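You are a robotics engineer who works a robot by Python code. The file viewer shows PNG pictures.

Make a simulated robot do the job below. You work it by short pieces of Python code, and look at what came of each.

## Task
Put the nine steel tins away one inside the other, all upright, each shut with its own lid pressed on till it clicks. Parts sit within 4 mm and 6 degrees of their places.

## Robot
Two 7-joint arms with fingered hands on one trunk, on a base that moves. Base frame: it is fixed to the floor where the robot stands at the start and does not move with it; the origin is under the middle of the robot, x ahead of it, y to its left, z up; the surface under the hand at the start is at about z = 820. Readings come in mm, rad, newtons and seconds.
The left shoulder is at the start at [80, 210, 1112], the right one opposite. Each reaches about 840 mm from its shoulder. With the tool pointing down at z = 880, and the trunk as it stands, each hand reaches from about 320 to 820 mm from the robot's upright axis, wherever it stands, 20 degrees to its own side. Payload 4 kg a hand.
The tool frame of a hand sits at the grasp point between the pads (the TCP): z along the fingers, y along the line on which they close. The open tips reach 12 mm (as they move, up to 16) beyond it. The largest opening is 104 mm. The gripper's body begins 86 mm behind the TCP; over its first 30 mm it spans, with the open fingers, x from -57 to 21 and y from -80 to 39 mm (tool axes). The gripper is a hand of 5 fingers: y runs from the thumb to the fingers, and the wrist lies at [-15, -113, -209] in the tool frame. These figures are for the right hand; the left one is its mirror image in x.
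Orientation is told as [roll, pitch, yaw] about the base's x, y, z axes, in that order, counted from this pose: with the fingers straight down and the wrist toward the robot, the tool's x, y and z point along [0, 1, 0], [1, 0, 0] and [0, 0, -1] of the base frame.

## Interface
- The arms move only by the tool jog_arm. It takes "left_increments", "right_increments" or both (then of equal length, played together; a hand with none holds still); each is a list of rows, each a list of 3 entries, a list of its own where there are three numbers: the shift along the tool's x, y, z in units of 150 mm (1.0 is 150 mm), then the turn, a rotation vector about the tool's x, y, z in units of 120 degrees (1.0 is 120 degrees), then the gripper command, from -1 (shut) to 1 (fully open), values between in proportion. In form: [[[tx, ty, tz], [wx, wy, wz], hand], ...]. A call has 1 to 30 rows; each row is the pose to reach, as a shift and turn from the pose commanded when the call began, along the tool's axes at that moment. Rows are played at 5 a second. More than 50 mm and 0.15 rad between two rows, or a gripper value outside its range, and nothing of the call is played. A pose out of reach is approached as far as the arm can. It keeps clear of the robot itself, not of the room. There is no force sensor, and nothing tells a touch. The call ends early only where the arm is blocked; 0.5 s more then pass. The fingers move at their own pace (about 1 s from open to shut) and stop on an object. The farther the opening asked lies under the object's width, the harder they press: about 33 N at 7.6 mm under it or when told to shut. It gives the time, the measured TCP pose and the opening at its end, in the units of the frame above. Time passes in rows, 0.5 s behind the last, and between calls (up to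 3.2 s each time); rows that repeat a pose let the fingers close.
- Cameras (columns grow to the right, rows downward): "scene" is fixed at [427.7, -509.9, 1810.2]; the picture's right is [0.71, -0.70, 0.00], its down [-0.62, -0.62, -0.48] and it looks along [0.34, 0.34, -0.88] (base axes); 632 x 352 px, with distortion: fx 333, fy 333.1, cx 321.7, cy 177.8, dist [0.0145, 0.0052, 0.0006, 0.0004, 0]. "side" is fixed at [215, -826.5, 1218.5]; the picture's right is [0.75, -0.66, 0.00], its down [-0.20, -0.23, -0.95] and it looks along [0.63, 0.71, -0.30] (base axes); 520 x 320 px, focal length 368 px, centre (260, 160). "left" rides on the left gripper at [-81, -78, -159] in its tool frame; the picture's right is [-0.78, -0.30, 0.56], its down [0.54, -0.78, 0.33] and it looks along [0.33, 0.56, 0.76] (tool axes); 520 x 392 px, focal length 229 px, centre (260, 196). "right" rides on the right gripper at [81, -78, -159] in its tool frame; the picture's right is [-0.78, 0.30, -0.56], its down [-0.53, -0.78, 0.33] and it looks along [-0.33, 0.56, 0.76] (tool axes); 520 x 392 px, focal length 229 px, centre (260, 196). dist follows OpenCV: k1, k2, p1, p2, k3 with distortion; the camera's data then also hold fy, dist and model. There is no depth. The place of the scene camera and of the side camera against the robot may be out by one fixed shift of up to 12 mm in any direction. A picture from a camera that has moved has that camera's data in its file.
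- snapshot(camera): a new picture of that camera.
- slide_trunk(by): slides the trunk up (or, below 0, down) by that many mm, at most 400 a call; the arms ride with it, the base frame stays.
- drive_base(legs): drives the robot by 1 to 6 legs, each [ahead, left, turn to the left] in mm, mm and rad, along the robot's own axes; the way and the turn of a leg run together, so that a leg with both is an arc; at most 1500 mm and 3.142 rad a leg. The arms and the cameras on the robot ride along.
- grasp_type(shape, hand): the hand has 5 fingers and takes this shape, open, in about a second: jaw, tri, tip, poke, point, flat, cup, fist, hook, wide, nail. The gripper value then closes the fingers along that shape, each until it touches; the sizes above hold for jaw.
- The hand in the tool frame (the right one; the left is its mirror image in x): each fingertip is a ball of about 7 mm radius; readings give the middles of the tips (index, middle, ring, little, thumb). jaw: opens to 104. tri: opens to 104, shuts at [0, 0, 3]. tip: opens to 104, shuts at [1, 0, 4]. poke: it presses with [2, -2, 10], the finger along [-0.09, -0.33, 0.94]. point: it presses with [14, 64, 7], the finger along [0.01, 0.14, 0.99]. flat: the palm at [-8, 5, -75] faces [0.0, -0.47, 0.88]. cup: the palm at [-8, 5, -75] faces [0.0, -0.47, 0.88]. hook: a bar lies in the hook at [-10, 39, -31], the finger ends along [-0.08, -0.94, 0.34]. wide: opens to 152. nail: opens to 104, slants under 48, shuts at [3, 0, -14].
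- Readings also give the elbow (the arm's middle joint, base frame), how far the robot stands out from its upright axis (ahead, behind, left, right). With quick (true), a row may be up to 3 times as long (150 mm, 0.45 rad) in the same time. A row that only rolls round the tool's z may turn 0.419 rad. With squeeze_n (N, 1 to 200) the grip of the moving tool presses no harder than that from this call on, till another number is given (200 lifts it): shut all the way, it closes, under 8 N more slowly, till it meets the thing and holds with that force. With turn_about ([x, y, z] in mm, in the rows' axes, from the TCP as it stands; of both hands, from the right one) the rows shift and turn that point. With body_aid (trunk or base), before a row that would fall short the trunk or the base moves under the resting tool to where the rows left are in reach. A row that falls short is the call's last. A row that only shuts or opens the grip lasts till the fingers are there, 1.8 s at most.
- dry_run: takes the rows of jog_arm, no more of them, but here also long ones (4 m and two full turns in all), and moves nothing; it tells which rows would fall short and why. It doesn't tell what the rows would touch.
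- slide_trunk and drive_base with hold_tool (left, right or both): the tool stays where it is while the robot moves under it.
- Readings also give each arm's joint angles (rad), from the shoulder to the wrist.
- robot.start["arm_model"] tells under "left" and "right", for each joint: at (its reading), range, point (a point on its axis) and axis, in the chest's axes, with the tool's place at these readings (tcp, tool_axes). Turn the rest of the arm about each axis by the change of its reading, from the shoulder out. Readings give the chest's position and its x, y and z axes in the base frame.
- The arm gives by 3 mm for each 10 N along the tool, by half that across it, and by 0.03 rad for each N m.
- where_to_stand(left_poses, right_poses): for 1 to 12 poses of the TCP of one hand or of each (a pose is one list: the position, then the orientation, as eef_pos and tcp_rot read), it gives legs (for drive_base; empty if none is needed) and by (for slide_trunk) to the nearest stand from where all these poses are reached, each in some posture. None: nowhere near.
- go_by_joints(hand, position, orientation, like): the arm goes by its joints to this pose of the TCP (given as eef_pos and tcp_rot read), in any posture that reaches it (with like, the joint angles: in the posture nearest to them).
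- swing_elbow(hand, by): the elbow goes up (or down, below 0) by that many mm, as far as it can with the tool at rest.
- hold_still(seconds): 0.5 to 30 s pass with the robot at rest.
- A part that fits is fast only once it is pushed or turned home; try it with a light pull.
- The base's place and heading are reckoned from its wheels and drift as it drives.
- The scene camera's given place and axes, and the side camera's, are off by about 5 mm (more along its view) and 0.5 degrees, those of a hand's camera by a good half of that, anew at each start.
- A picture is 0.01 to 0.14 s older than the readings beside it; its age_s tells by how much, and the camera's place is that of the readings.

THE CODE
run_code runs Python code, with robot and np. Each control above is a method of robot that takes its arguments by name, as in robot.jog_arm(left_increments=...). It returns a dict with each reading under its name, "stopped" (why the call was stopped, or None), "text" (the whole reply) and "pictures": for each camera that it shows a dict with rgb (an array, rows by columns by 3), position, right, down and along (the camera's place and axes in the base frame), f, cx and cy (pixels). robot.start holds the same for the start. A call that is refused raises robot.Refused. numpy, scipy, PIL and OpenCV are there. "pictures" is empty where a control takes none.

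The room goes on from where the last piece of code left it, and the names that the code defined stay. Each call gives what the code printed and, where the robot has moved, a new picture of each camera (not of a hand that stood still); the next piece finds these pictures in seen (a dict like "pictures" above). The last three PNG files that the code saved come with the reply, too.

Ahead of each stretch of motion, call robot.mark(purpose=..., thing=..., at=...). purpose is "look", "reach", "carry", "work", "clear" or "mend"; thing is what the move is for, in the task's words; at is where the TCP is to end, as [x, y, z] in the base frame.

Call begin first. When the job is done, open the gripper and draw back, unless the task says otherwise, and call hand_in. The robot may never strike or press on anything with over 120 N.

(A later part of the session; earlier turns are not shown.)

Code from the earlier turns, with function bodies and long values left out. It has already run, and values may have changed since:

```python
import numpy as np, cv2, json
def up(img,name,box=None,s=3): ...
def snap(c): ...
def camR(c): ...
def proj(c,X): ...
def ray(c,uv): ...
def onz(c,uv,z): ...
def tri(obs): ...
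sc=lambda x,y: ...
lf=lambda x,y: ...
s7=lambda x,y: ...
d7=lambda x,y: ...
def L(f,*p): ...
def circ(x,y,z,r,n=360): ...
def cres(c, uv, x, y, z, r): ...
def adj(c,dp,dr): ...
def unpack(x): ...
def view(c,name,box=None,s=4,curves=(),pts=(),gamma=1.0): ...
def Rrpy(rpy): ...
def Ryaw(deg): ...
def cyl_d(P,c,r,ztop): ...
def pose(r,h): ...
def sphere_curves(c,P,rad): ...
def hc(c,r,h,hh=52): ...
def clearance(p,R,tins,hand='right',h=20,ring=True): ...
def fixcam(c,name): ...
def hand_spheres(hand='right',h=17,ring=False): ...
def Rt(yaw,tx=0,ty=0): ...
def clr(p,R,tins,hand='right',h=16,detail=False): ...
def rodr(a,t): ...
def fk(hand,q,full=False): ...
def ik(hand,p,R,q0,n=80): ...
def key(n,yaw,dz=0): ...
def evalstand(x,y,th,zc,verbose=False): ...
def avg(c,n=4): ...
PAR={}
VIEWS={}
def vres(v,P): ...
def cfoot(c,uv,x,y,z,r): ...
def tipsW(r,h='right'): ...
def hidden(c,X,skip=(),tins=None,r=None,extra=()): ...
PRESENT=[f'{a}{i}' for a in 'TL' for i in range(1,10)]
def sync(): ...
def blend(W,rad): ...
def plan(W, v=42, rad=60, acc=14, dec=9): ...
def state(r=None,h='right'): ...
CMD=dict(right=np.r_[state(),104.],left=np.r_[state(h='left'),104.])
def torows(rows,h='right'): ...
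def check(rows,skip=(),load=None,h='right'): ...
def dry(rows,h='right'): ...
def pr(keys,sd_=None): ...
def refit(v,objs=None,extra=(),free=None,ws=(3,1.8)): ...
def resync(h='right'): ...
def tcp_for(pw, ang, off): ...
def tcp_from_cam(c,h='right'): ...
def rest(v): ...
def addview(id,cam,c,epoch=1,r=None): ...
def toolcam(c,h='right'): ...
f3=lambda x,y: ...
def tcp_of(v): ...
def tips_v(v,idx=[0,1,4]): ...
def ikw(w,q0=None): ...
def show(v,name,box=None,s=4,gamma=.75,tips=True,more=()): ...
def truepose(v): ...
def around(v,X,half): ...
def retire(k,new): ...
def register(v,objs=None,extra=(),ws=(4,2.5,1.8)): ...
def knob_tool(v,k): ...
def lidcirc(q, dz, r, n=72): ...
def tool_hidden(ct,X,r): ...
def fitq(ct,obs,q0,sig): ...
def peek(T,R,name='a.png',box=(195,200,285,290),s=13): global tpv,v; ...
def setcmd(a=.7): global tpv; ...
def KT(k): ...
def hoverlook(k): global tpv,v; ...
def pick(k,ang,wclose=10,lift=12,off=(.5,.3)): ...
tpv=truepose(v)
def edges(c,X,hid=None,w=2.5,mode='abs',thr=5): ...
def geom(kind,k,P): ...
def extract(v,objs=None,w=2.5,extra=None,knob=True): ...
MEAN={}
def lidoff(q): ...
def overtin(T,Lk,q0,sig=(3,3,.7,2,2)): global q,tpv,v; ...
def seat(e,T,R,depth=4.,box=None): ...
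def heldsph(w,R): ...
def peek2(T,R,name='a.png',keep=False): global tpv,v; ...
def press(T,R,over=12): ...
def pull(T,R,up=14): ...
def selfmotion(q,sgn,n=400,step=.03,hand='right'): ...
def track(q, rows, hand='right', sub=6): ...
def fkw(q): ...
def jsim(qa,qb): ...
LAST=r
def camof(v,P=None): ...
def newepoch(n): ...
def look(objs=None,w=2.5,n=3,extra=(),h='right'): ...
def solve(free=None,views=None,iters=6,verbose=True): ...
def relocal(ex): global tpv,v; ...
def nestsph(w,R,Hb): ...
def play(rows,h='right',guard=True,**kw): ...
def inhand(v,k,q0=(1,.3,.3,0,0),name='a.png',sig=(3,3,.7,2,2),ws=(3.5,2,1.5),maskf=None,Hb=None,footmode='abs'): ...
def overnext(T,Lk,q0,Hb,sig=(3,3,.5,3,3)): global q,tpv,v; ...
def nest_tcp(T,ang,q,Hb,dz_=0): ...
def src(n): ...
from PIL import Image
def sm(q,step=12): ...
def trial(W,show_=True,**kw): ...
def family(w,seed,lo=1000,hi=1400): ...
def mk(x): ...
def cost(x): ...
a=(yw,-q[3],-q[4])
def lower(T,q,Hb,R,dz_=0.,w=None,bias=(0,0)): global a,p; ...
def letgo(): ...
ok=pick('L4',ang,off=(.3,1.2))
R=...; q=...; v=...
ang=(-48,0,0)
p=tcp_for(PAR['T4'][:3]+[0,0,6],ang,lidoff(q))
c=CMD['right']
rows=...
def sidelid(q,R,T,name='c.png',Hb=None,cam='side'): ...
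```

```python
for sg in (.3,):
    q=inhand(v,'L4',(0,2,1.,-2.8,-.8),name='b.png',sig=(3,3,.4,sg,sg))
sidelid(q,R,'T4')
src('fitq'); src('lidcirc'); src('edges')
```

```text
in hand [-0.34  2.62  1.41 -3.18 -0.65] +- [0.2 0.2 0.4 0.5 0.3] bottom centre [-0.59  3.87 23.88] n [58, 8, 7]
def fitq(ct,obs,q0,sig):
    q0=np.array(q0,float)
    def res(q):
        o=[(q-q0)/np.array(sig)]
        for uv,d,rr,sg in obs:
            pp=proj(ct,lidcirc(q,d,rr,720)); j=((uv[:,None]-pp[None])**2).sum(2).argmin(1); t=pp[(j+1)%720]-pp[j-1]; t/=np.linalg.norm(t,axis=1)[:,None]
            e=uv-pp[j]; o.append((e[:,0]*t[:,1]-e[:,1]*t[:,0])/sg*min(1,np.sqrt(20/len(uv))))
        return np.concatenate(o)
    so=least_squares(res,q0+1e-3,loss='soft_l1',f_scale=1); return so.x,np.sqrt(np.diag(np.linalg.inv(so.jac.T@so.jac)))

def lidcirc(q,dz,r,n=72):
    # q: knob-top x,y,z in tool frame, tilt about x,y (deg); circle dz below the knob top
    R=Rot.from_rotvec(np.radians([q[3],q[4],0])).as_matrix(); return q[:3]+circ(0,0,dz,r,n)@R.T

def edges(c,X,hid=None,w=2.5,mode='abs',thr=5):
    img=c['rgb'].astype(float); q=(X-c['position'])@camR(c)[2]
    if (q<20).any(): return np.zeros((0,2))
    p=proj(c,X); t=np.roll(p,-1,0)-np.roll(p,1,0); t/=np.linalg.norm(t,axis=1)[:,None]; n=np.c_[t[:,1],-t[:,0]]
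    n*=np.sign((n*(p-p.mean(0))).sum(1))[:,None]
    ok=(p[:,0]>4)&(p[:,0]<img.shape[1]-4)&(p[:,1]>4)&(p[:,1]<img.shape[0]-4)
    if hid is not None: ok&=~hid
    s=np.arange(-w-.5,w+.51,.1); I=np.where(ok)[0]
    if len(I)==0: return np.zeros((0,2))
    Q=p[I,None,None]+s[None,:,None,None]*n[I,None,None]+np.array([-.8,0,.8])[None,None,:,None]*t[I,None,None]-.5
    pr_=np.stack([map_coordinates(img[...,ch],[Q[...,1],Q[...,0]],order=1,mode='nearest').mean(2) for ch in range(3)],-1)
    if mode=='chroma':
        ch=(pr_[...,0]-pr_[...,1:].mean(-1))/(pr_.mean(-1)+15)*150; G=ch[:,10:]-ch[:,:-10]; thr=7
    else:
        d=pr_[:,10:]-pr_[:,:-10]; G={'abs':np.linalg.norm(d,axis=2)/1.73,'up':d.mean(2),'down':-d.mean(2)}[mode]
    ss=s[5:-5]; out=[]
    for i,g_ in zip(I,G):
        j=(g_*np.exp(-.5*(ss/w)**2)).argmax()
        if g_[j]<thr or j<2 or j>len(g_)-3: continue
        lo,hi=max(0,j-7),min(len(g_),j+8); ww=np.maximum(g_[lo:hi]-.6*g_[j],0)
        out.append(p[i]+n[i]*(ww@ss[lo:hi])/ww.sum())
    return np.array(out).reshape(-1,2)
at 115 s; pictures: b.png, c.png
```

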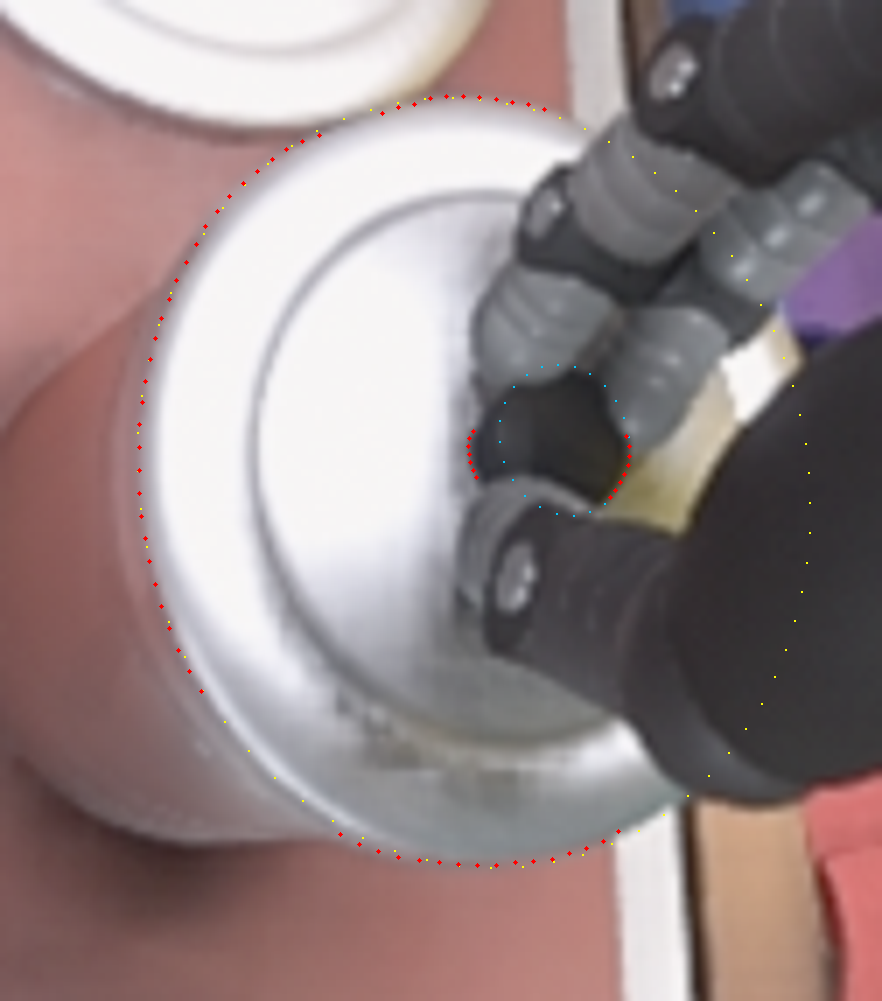

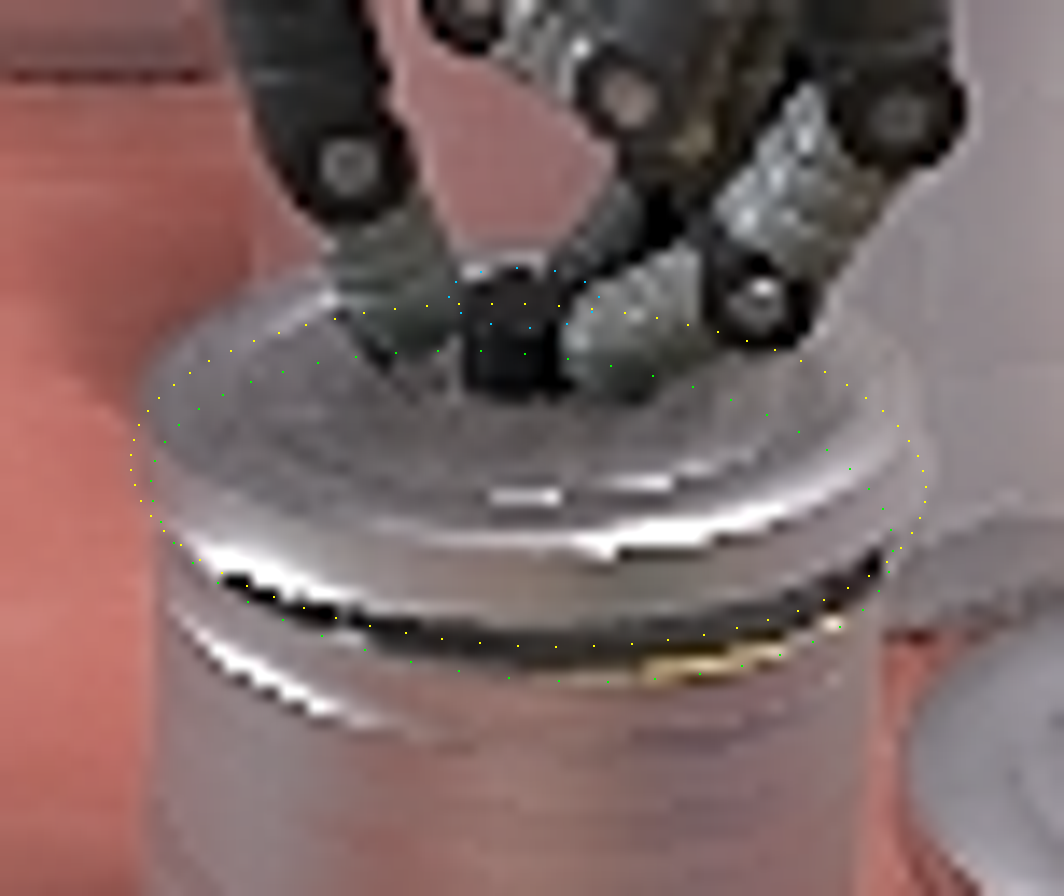

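```python
def seat2(T,q,R,depth=4.,k=1.):
    global p,a
    setcmd(1.); c=CMD['right'].copy()
    at=(tpv[3],tpv[4]-k*(tpv[4]+q[3]),tpv[5]-k*(tpv[5]+q[4])); a=(c[3],c[4]+at[1]-tpv[4],c[5]+at[2]-tpv[5])
    p=tcp_for(PAR[T][:3],at,lidoff(q)); h=c[2]-p[2]
    zs=np.linspace(h-min(1.5,h*.3),-depth,max(4,int(np.ceil((h+depth)/2.4))))
    rows=np.array([[*p[:2],p[2]+z_,*a,c[6]] for z_ in zs]); print('shift',(rows[0]-c).round(1))
    robot.mark(purpose='carry',thing=f'lid {T[1]} onto tin {T[1]} (counted from the smallest)',at=rows[-1,:3].round().tolist())
    r=play(rows); print(r['right_fingertips']); return peek2(T,R)
rt=seat2('T4',q,R,k=.9)
```

```text
shift [ 0.8 -0.6 -1.5  0.   2.8  0.2  0. ]
t 115.8 cmd [ 699.4 -479.1  935.1  -48.     2.8    0.2   10. ] 
  meas-cmd [ 0.21 -1.86 -2.39 -0.38 -0.08  0.57] w 13.4 elbow [329.0, -315.6, 1164.4] chest z 1304.7
  q [1.522, 1.094, -1.443, 1.152, 0.787, -0.953, 0.567]
[[9.1, 11.8, 3.2], [-9.8, 12.3, 3.1], [-24.4, -4.0, -65.9], [-37.1, -5.8, -71.3], [0.7, -12.5, 1.5]]
true [ 699.8 -479.4  934.1  -48.2    2.7    0.7] true-cmd [ 0.4 -0.2 -1.  -0.2 -0.   0.5] rim in tool [-0.7  3.1 18.9]
at 116 s; pictures: scene, right, side, a.png
```

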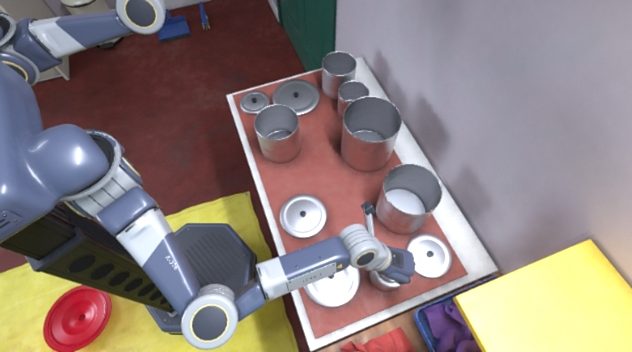

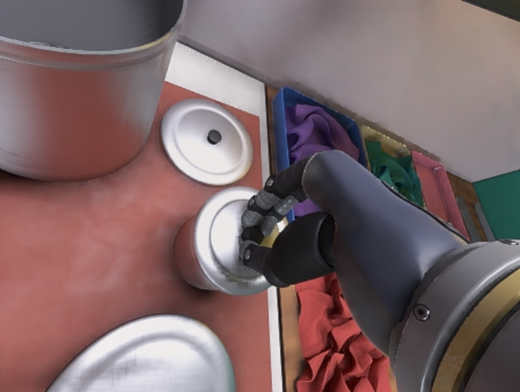

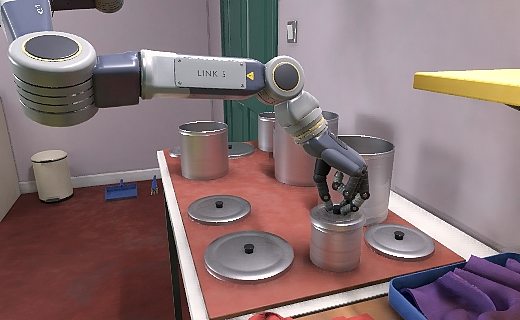

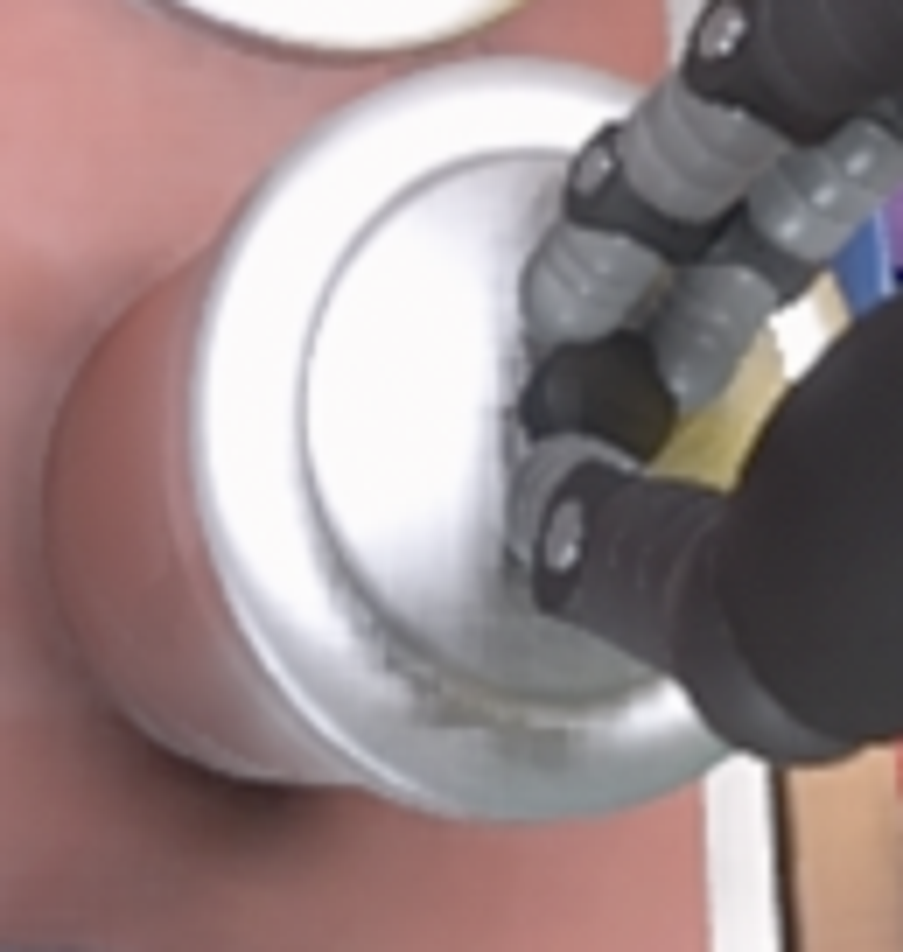

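```python
rt=press('T4',R)
if rt[2]<15.6: pull('T4',R)
```

```text
t 117.2 cmd [ 699.4 -479.1  917.7  -48.     2.8    0.2   10. ] 
  meas-cmd [ 1.21 -2.16 10.46 -0.14 -0.71  0.57] w 13.3 elbow [331.2, -314.3, 1160.2] chest z 1303.9
  q [1.515, 1.079, -1.44, 1.129, 0.777, -0.927, 0.557]
[[8.5, 10.1, 2.5], [-9.8, 12.3, 3.1], [-24.4, -4.0, -65.9], [-37.1, -5.8, -71.3], [-0.4, -12.9, 2.7]]
true [ 700.4 -480.   929.5  -48.     2.1    0.9] true-cmd [ 1.  -0.9 11.8 -0.  -0.7  0.7] rim in tool [-0.7  1.8 14.4]
t 118.7 cmd [ 699.4 -479.1  943.7  -48.     2.8    0.2   10. ] 
  meas-cmd [ 0.21 -3.66 -2.64 -0.31  0.2   0.29] w 13.0 elbow [330.1, -322.2, 1164.9] chest z 1304.8
  q [1.52, 1.101, -1.421, 1.159, 0.791, -0.981, 0.555]
[[8.6, 13.0, 3.9], [-9.7, 13.6, 2.6], [-24.4, -4.0, -65.9], [-37.1, -5.8, -71.3], [-0.3, -12.5, 1.5]]
true [ 699.6 -480.9  942.3  -48.1    3.     0.4] true-cmd [ 0.2 -1.7 -1.5 -0.1  0.2  0.2] rim in tool [ 0.4  2.6 27.1]
at 120 s; pictures: scene, right, side, a.png, b.png, c.png
```

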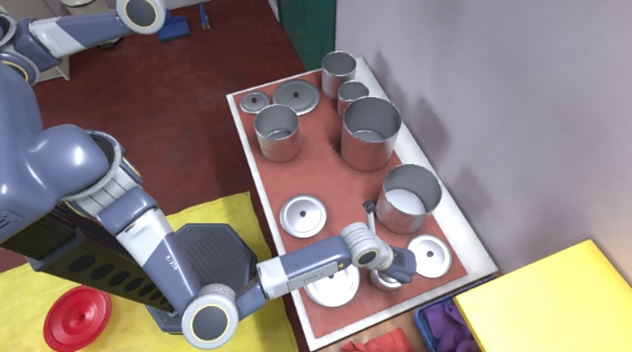

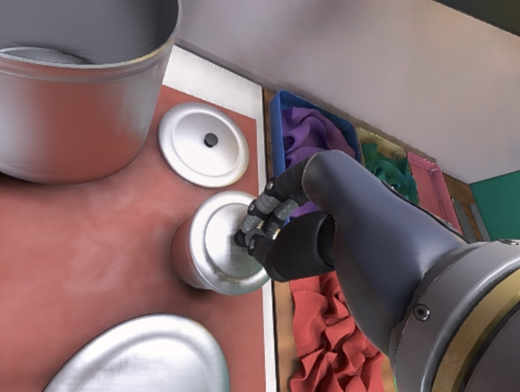

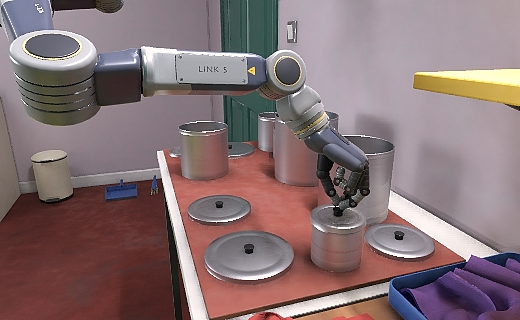

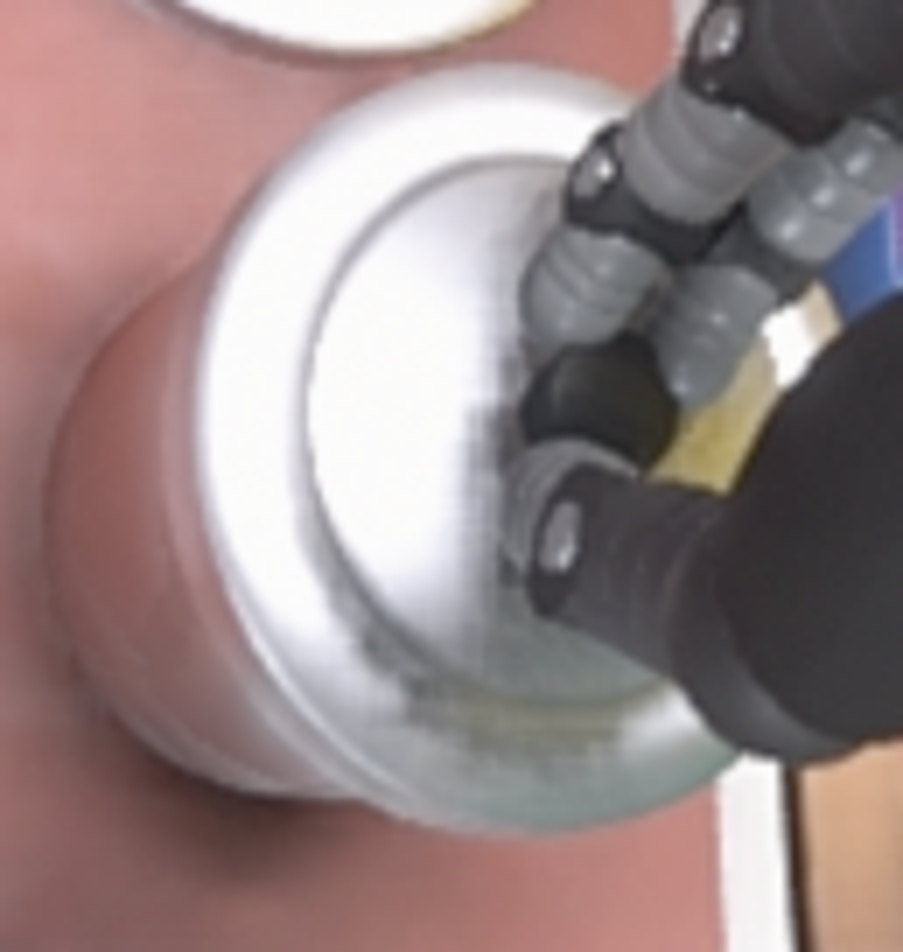

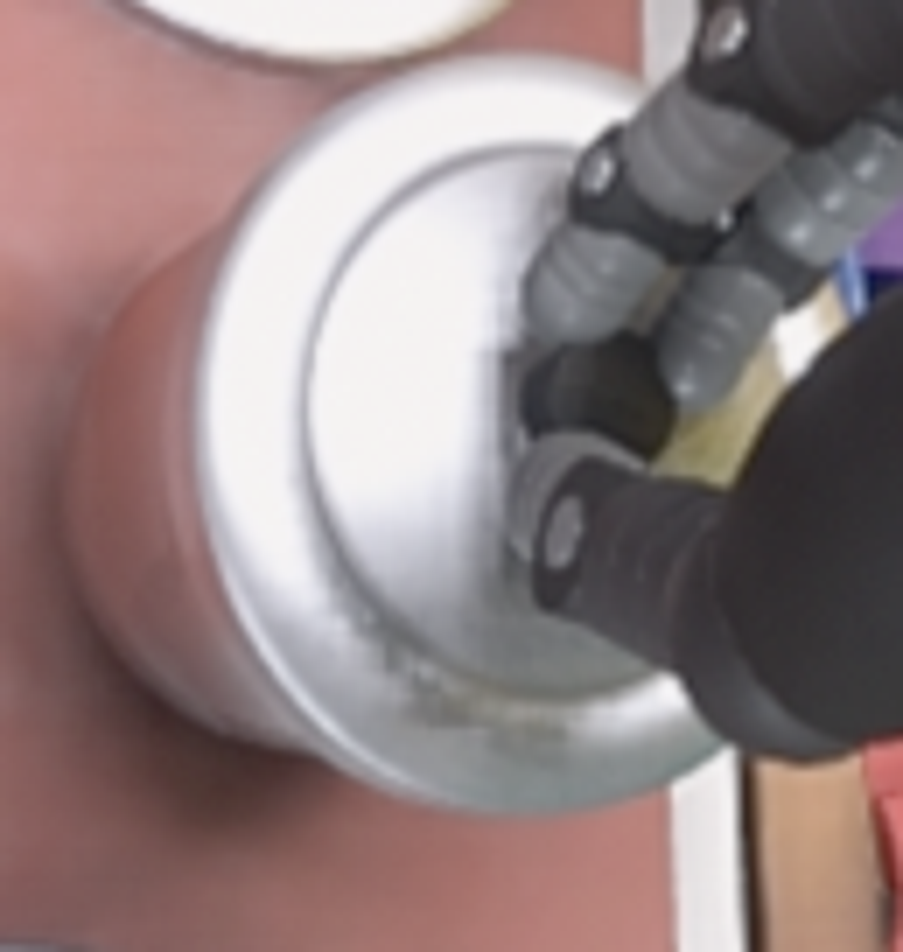

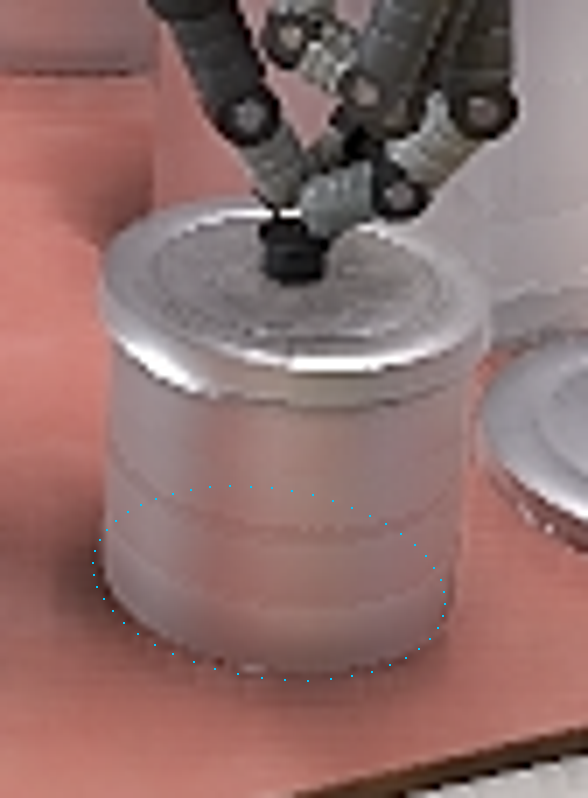

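```python
v_loaded=v; tp_loaded=tpv.copy()
v=look(); register(v,[k for k in PRESENT if k!='T4'],extra=heldsph(np.r_[700,-481,930,0,0,0,0],R)); tpv=truepose(v)
print('loaded',tp_loaded.round(2),'now',tpv.round(2),'diff',(tpv-tp_loaded).round(2))
r=robot.snapshot(camera='right'); print(r.keys())
q=inhand(v,'L4',(0,2,14,-3,0),name='a.png',sig=(4,4,2,.5,.5),ws=(6,4,2,1.5))
p_,R_=tcp_of(v); print('knob top',(R_@q[:3]+p_).round(1),PAR['T4'].round(1))
sidelid(q,R,'T4',Hb=99.8)
q_l=inhand(v_loaded,'L4',(0,2.5,1.5,-4,0),name='b.png',sig=(3,3,1,3,3),Hb=99.8)
```

```text
loaded [ 699.64 -480.88  942.27  -48.14    3.02    0.41] now [ 699.87 -481.06  943.51  -48.1     2.9     0.48] diff [ 0.23 -0.18  1.25  0.05 -0.12  0.07]
dict_keys(['stopped', 'text', 'taken', 'pictures'])
in hand [-0.5   3.39 14.99 -3.08  0.92] +- [0.2 0.2 0.5 0.4 0.9] bottom centre [-0.14  4.6  37.46] n [64, 7]
knob top [ 701.3 -483.3  928.4] [ 700.9 -481.4  915.    42.9]
in hand [-1.31  2.4   2.65 -6.69  2.41] +- [0.2 0.2 0.4 0.2 0.2] bottom centre [-0.37  5.03 24.97] n [66, 8, 7, 22]
at 120 s; pictures: a.png, c.png, b.png
```

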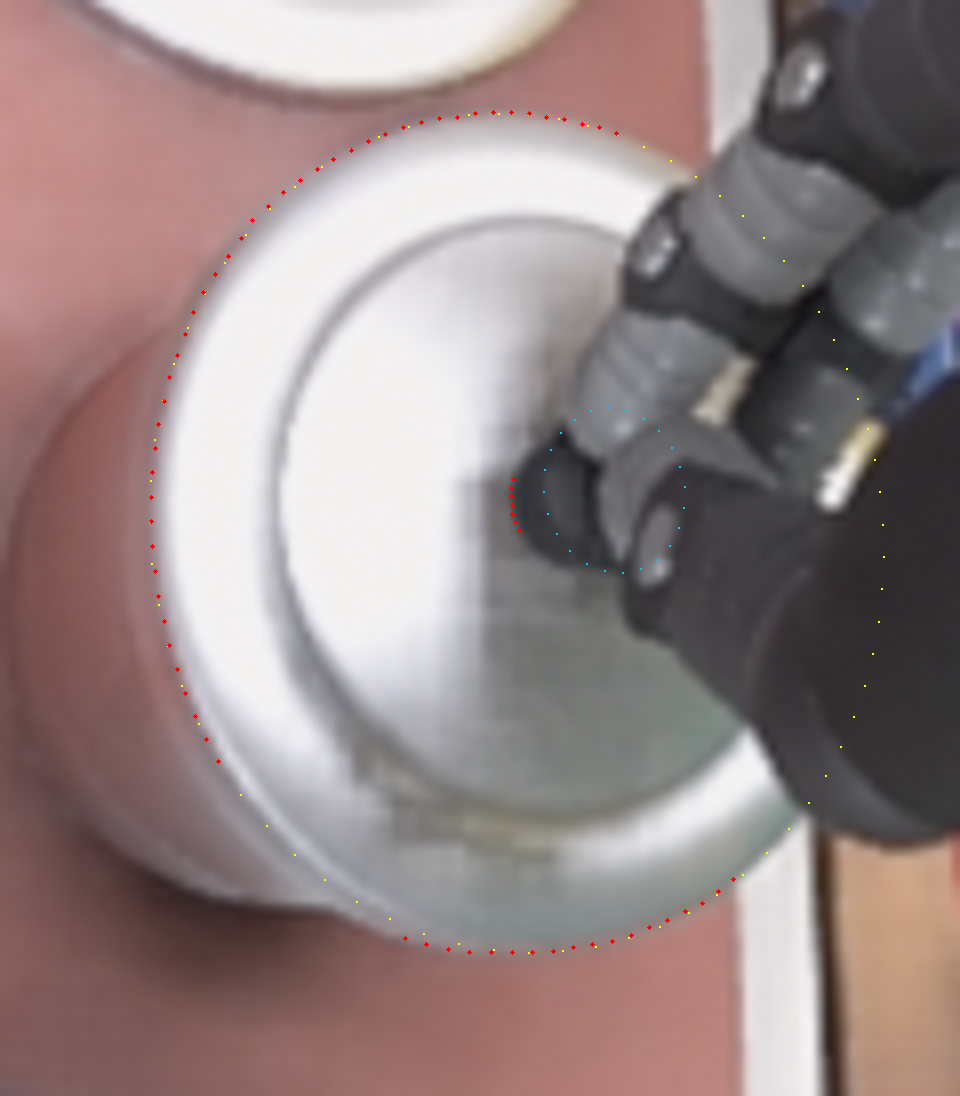

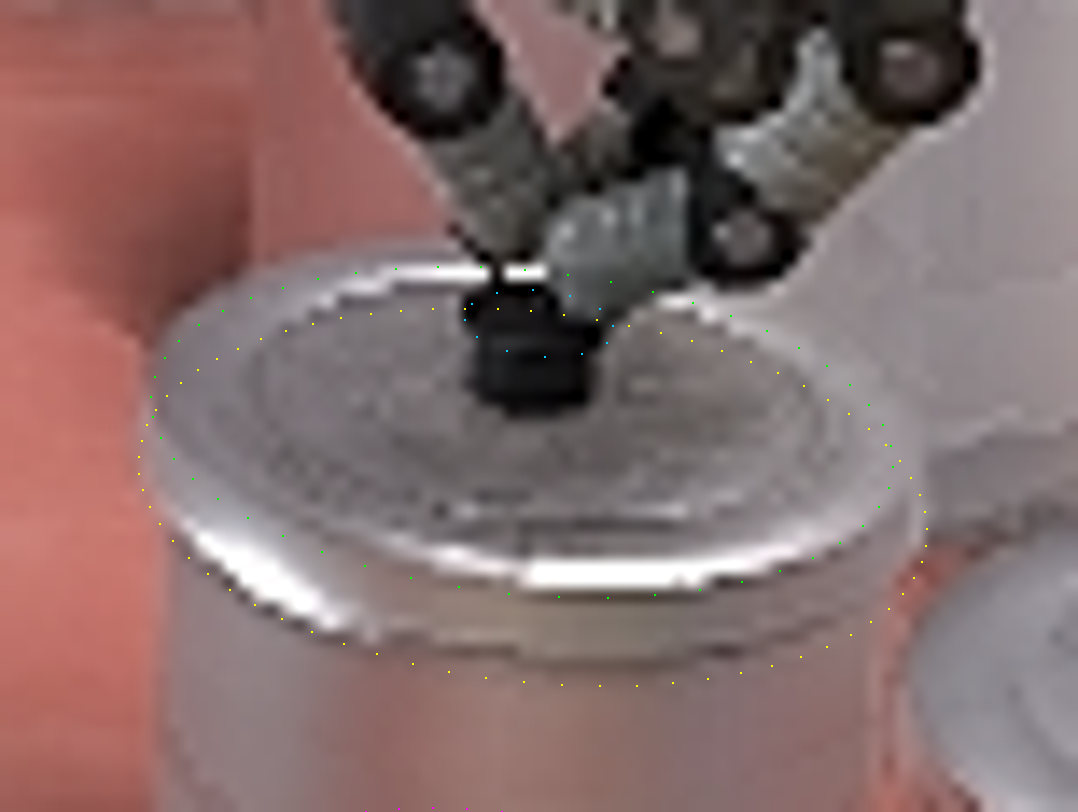

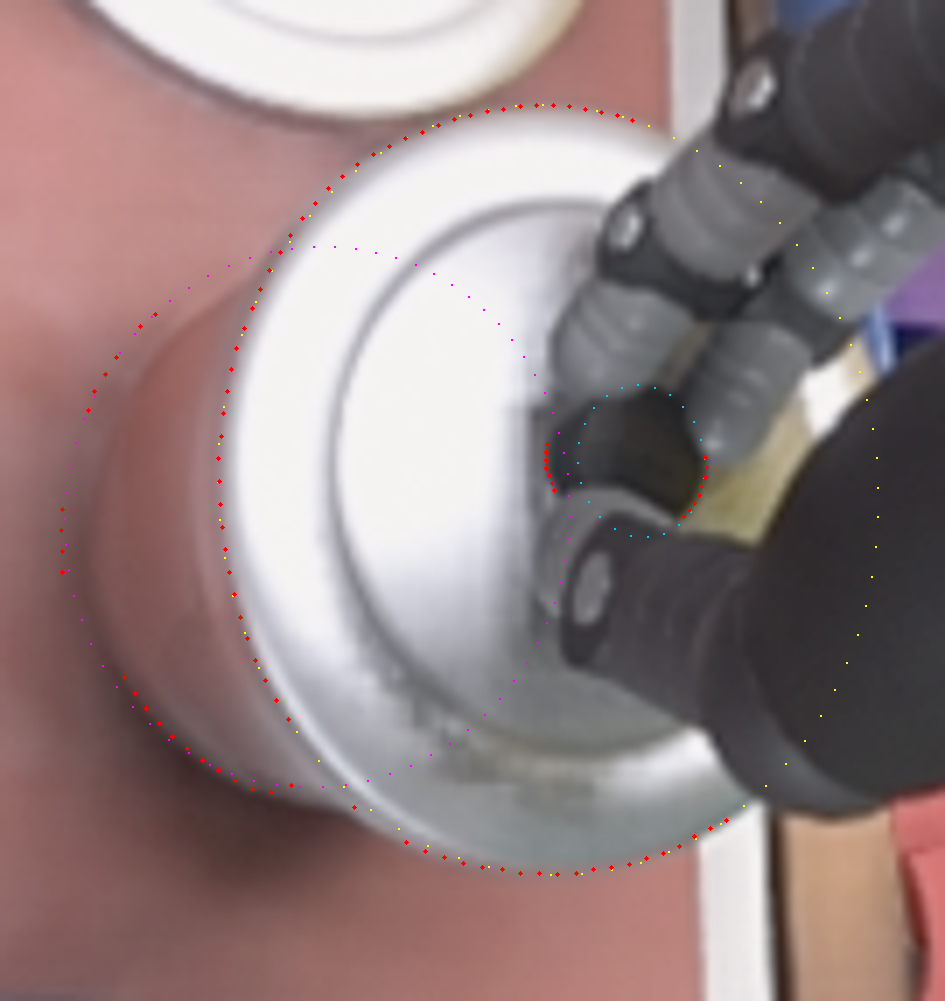

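```python
d=robot.dry_run(right_increments=[[[0,0,0],[0,0,0],10/52-1]]); print(d['text'])
P=np.array(d['right fingertips at the last pose, as now bent (base frame)']); c=CMD['right']; p0,R0=pose(LAST,'right')
print(((P-p0)@R0).round(1))
print(LAST['text'])
Image.fromarray(v['c']['rgb']).crop((200,160,340,300)).resize((1120,1120),Image.BICUBIC).save('a.png')
cs=avg('side',6); Image.fromarray(cs['rgb']).crop((300,140,390,230)).resize((1080,1080),Image.BICUBIC).save('b.png')
print([m for m in dir(robot) if not m.startswith('_')])
```

```text
every row is in reach
right fingertips at the last pose, as now bent (base frame): [[710.0, -481.0, 940.0], [696.0, -491.0, 942.0], [679.0, -498.0, 1008.0], [669.0, -504.0, 1013.0], [698.0, -480.0, 943.0]]
[[  9.    5.6   0.9]
 [ -8.1   3.7  -1.2]
 [-24.9  -5.8 -66.9]
 [-36.3  -8.3 -71.9]
 [  0.7  -3.2  -1.7]]
time_s: 118.7
left_eef_pos: [854.7, 311.7, 1398.1]
left_tcp_rot: [0.002, 0.002, -0.004]
left_width: 103.8
left_shape: jaw
left_fingertips: [[-6.3, 58.3, 3.3], [10.5, 59.4, 4.2], [27.9, 59.3, -0.4], [43.5, 56.9, -19.0], [0.1, -59.2, 1.9]]
left_joint angles: [-0.34, 1.752, 0.398, 1.038, -0.627, -2.012, -0.22]
left_elbow: [620.3, 260.7, 1336.0]
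right_eef_pos: [699.6, -482.8, 941.1]
right_tcp_rot: [0.009, 0.052, -0.843]
right_width: 13.0
right_shape: tri
right_fingertips: [[8.6, 13.0, 3.9], [-9.7, 13.6, 2.6], [-24.4, -4.0, -65.9], [-37.1, -5.8, -71.3], [-0.3, -12.5, 1.5]]
right_joint angles: [1.52, 1.101, -1.421, 1.159, 0.791, -0.981, 0.555]
right_elbow: [330.1, -322.2, 1164.9]
right joints allow a turn about the tool's z of: [1.745, -1.396]
trunk travel left (down, up): [-677.0, 163.0]
robot x, y, heading: [263.2, 160.7, -0.004]
stands out: [669.0, 270.0, 291.0, 701.0]
chest position: [262.9, 157.7, 1304.8]
chest axes: [[1.0, -0.0055, -0.0017], [0.0055, 1.0, 0.0013], [0.0017, -0.0013, 1.0]]
['Refused', 'start']
at 120 s; pictures: scene, side, a.png, b.png
```

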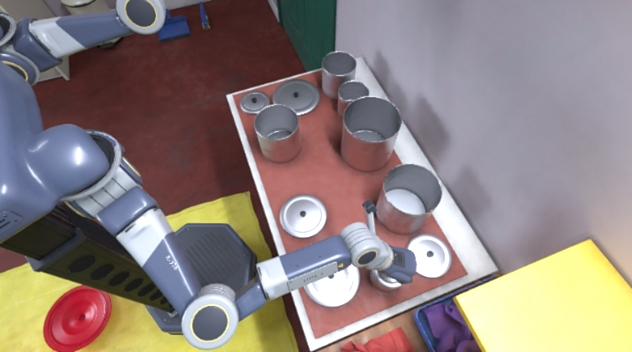

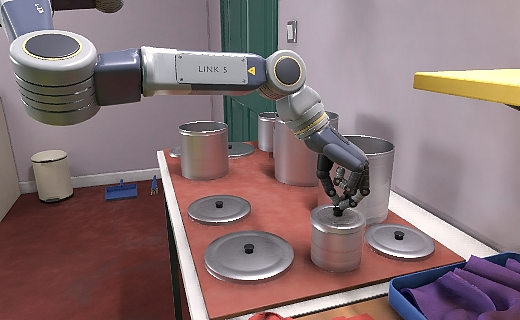

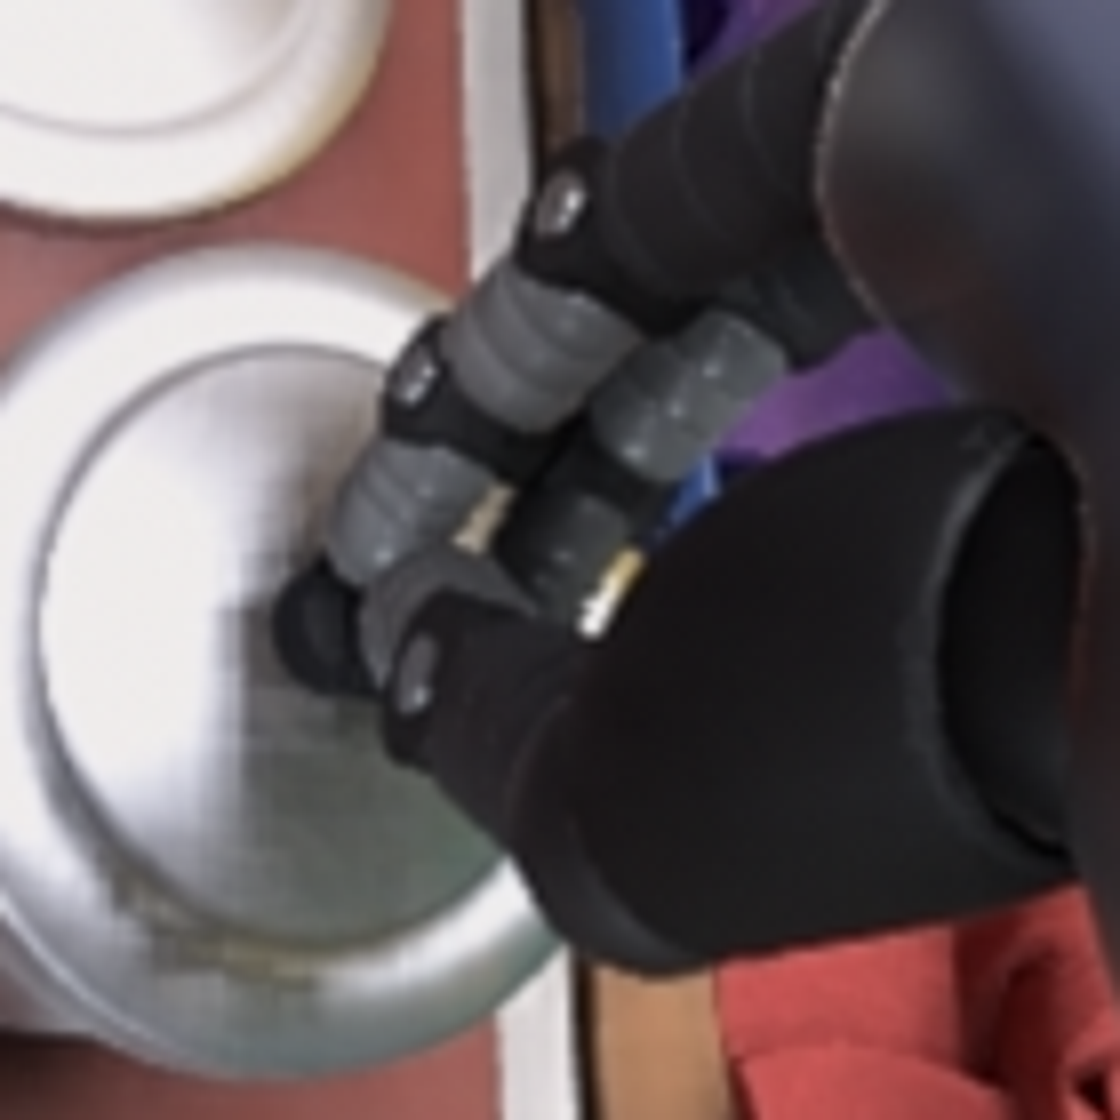

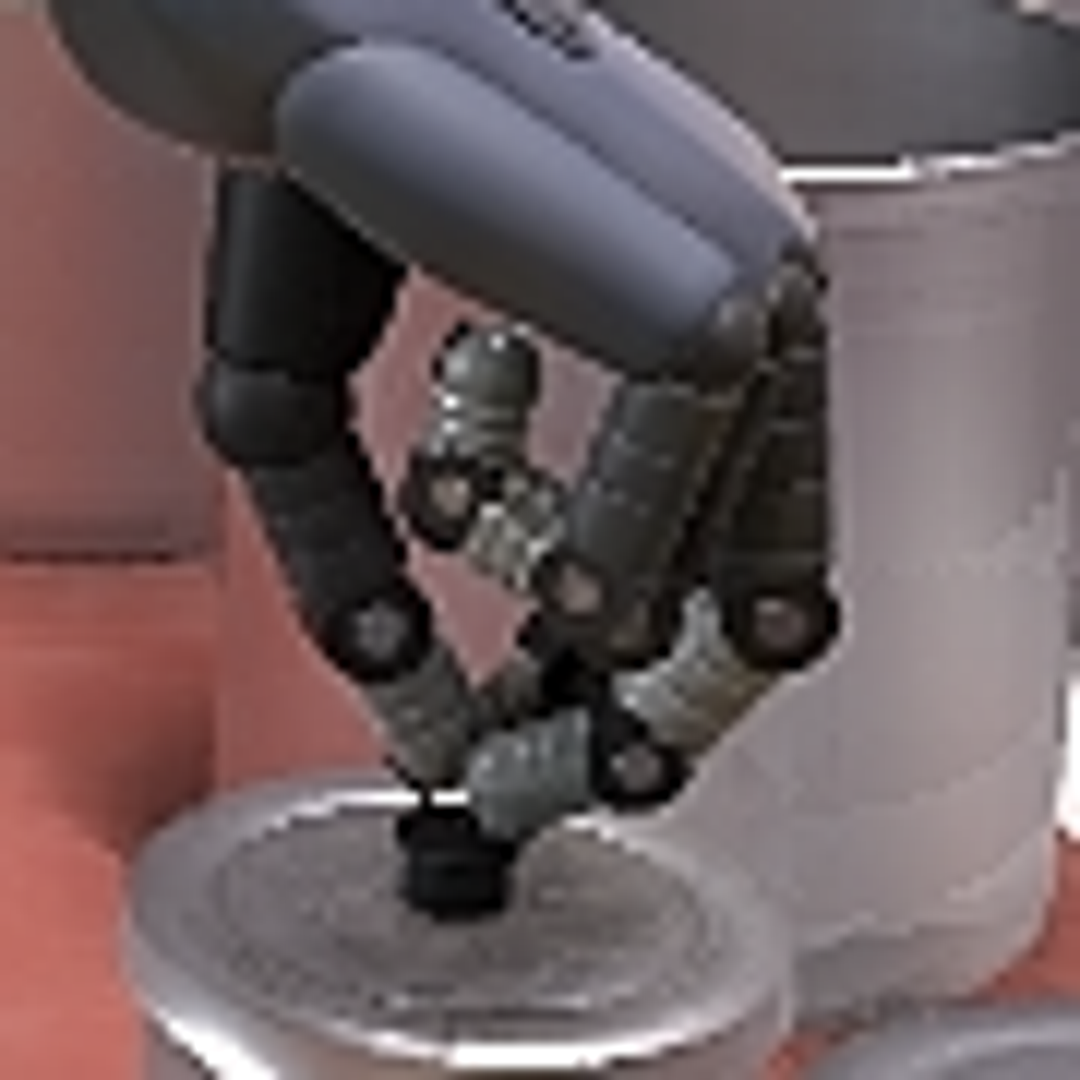

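```python
ks=list(VIEWS.keys()) if isinstance(VIEWS,dict) else [x['id'] for x in VIEWS]
print(ks[-16:]); VV=VIEWS if isinstance(VIEWS,dict) else {x['id']:x for x in VIEWS}
print({k:type(x) for k,x in VV[ks[-1]].items()})
tiles=[]
for k in ks[-14:]:
    im=VV[k]['c']['rgb'][205:275,222:292].astype(float); im=(255*(im/255)**.6).astype(np.uint8); im=cv2.resize(im,None,fx=5,fy=5,interpolation=cv2.INTER_CUBIC).copy()
    for g_ in (100,200): im[g_,::4]=(255,255,0); im[::4,g_]=(255,255,0)
    cv2.putText(im,k,(4,16),0,.55,(255,0,0),2); tiles.append(im)
tiles+= [np.zeros_like(tiles[0])]*(16-len(tiles))
Image.fromarray(np.vstack([np.hstack(tiles[i:i+4]) for i in range(0,16,4)])).save('a.png')
```

```text
['right31', 'right32', 'right33', 'right34', 'right35', 'right36', 'right37', 'right38', 'right39', 'right40', 'right41', 'right42', 'right43', 'right44', 'right45', 'right46']
{'id': <class 'str'>, 'cam': <class 'str'>, 'c': <class 'dict'>, 'epoch': <class 'int'>, 'obs': <class 'dict'>, 'r': <class 'dict'>, 'present': <class 'list'>, 'extra': <class 'list'>}
at 120 s; pictures: a.png
```

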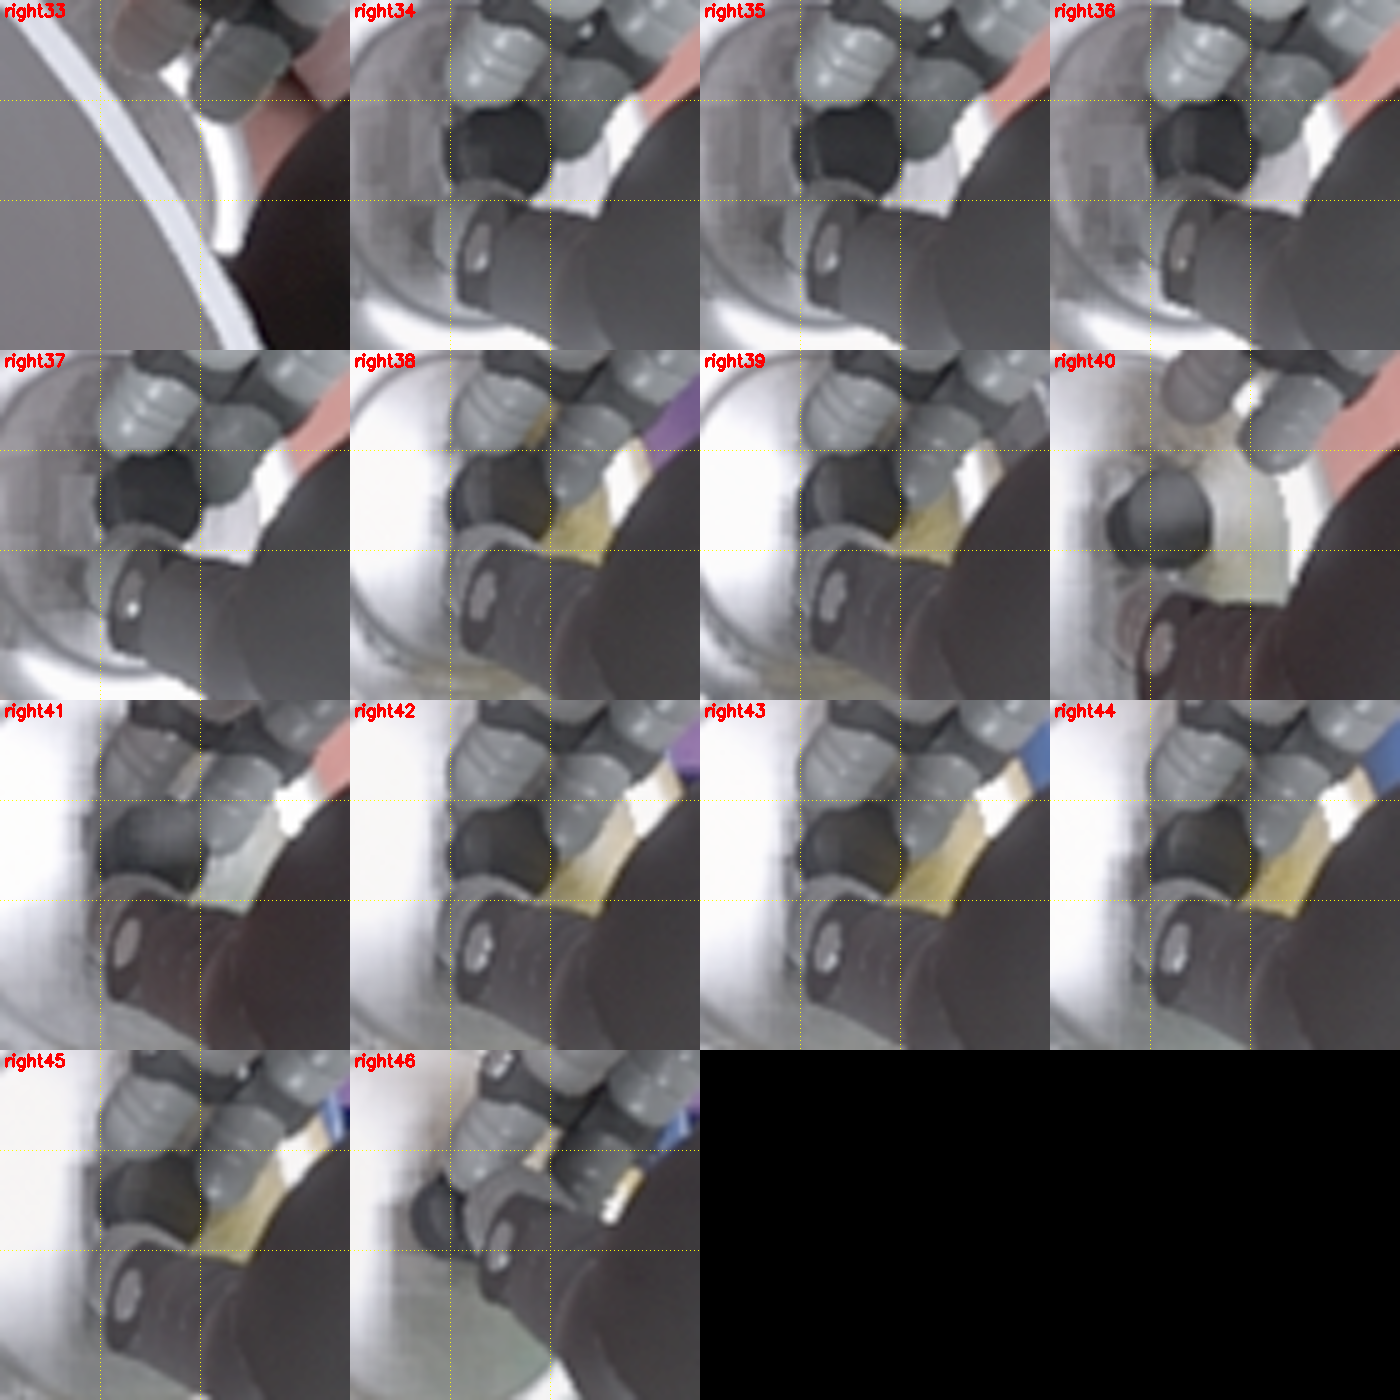

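```python
q=inhand(v,'L4',(0,3,14.6,-2.9,-.5),name='a.png',sig=(4,4,.3,.2,.2),ws=(3,2,1.5)); p_,R_=tcp_of(v); N4=R_@q[:3]+p_; print('nest 4 knob',N4.round(1))
setcmd(1.)
robot.mark(purpose='reach',thing='tin 8 (counted from the smallest), to hold it from inside',at=[889,-386,1015])
r=robot.grasp_type(shape='wide',hand='right'); LAST=r; print(r['right_width'],r['right_fingertips'],r['right_eef_pos'],r['time_s'])
cs=avg('side',6); Image.fromarray(cs['rgb']).crop((260,100,420,240)).resize((1120,980),Image.BICUBIC).save('b.png')
```

```text
in hand [-0.26  3.61 14.7  -2.92 -0.42] +- [0.1 0.2 0.3 0.2 0.2] bottom centre [-0.43  4.76 37.17] n [62, 7]
nest 4 knob [ 701.7 -483.3  928.6]
148.9 [[6.0, 80.8, -13.3], [-10.4, 77.8, -9.3], [-28.9, 74.1, -10.7], [-45.8, 70.8, -30.8], [-1.3, -82.8, -13.5]] [699.2, -482.5, 942.0] 120.4
at 120 s; pictures: scene, right, side, a.png, b.png
```

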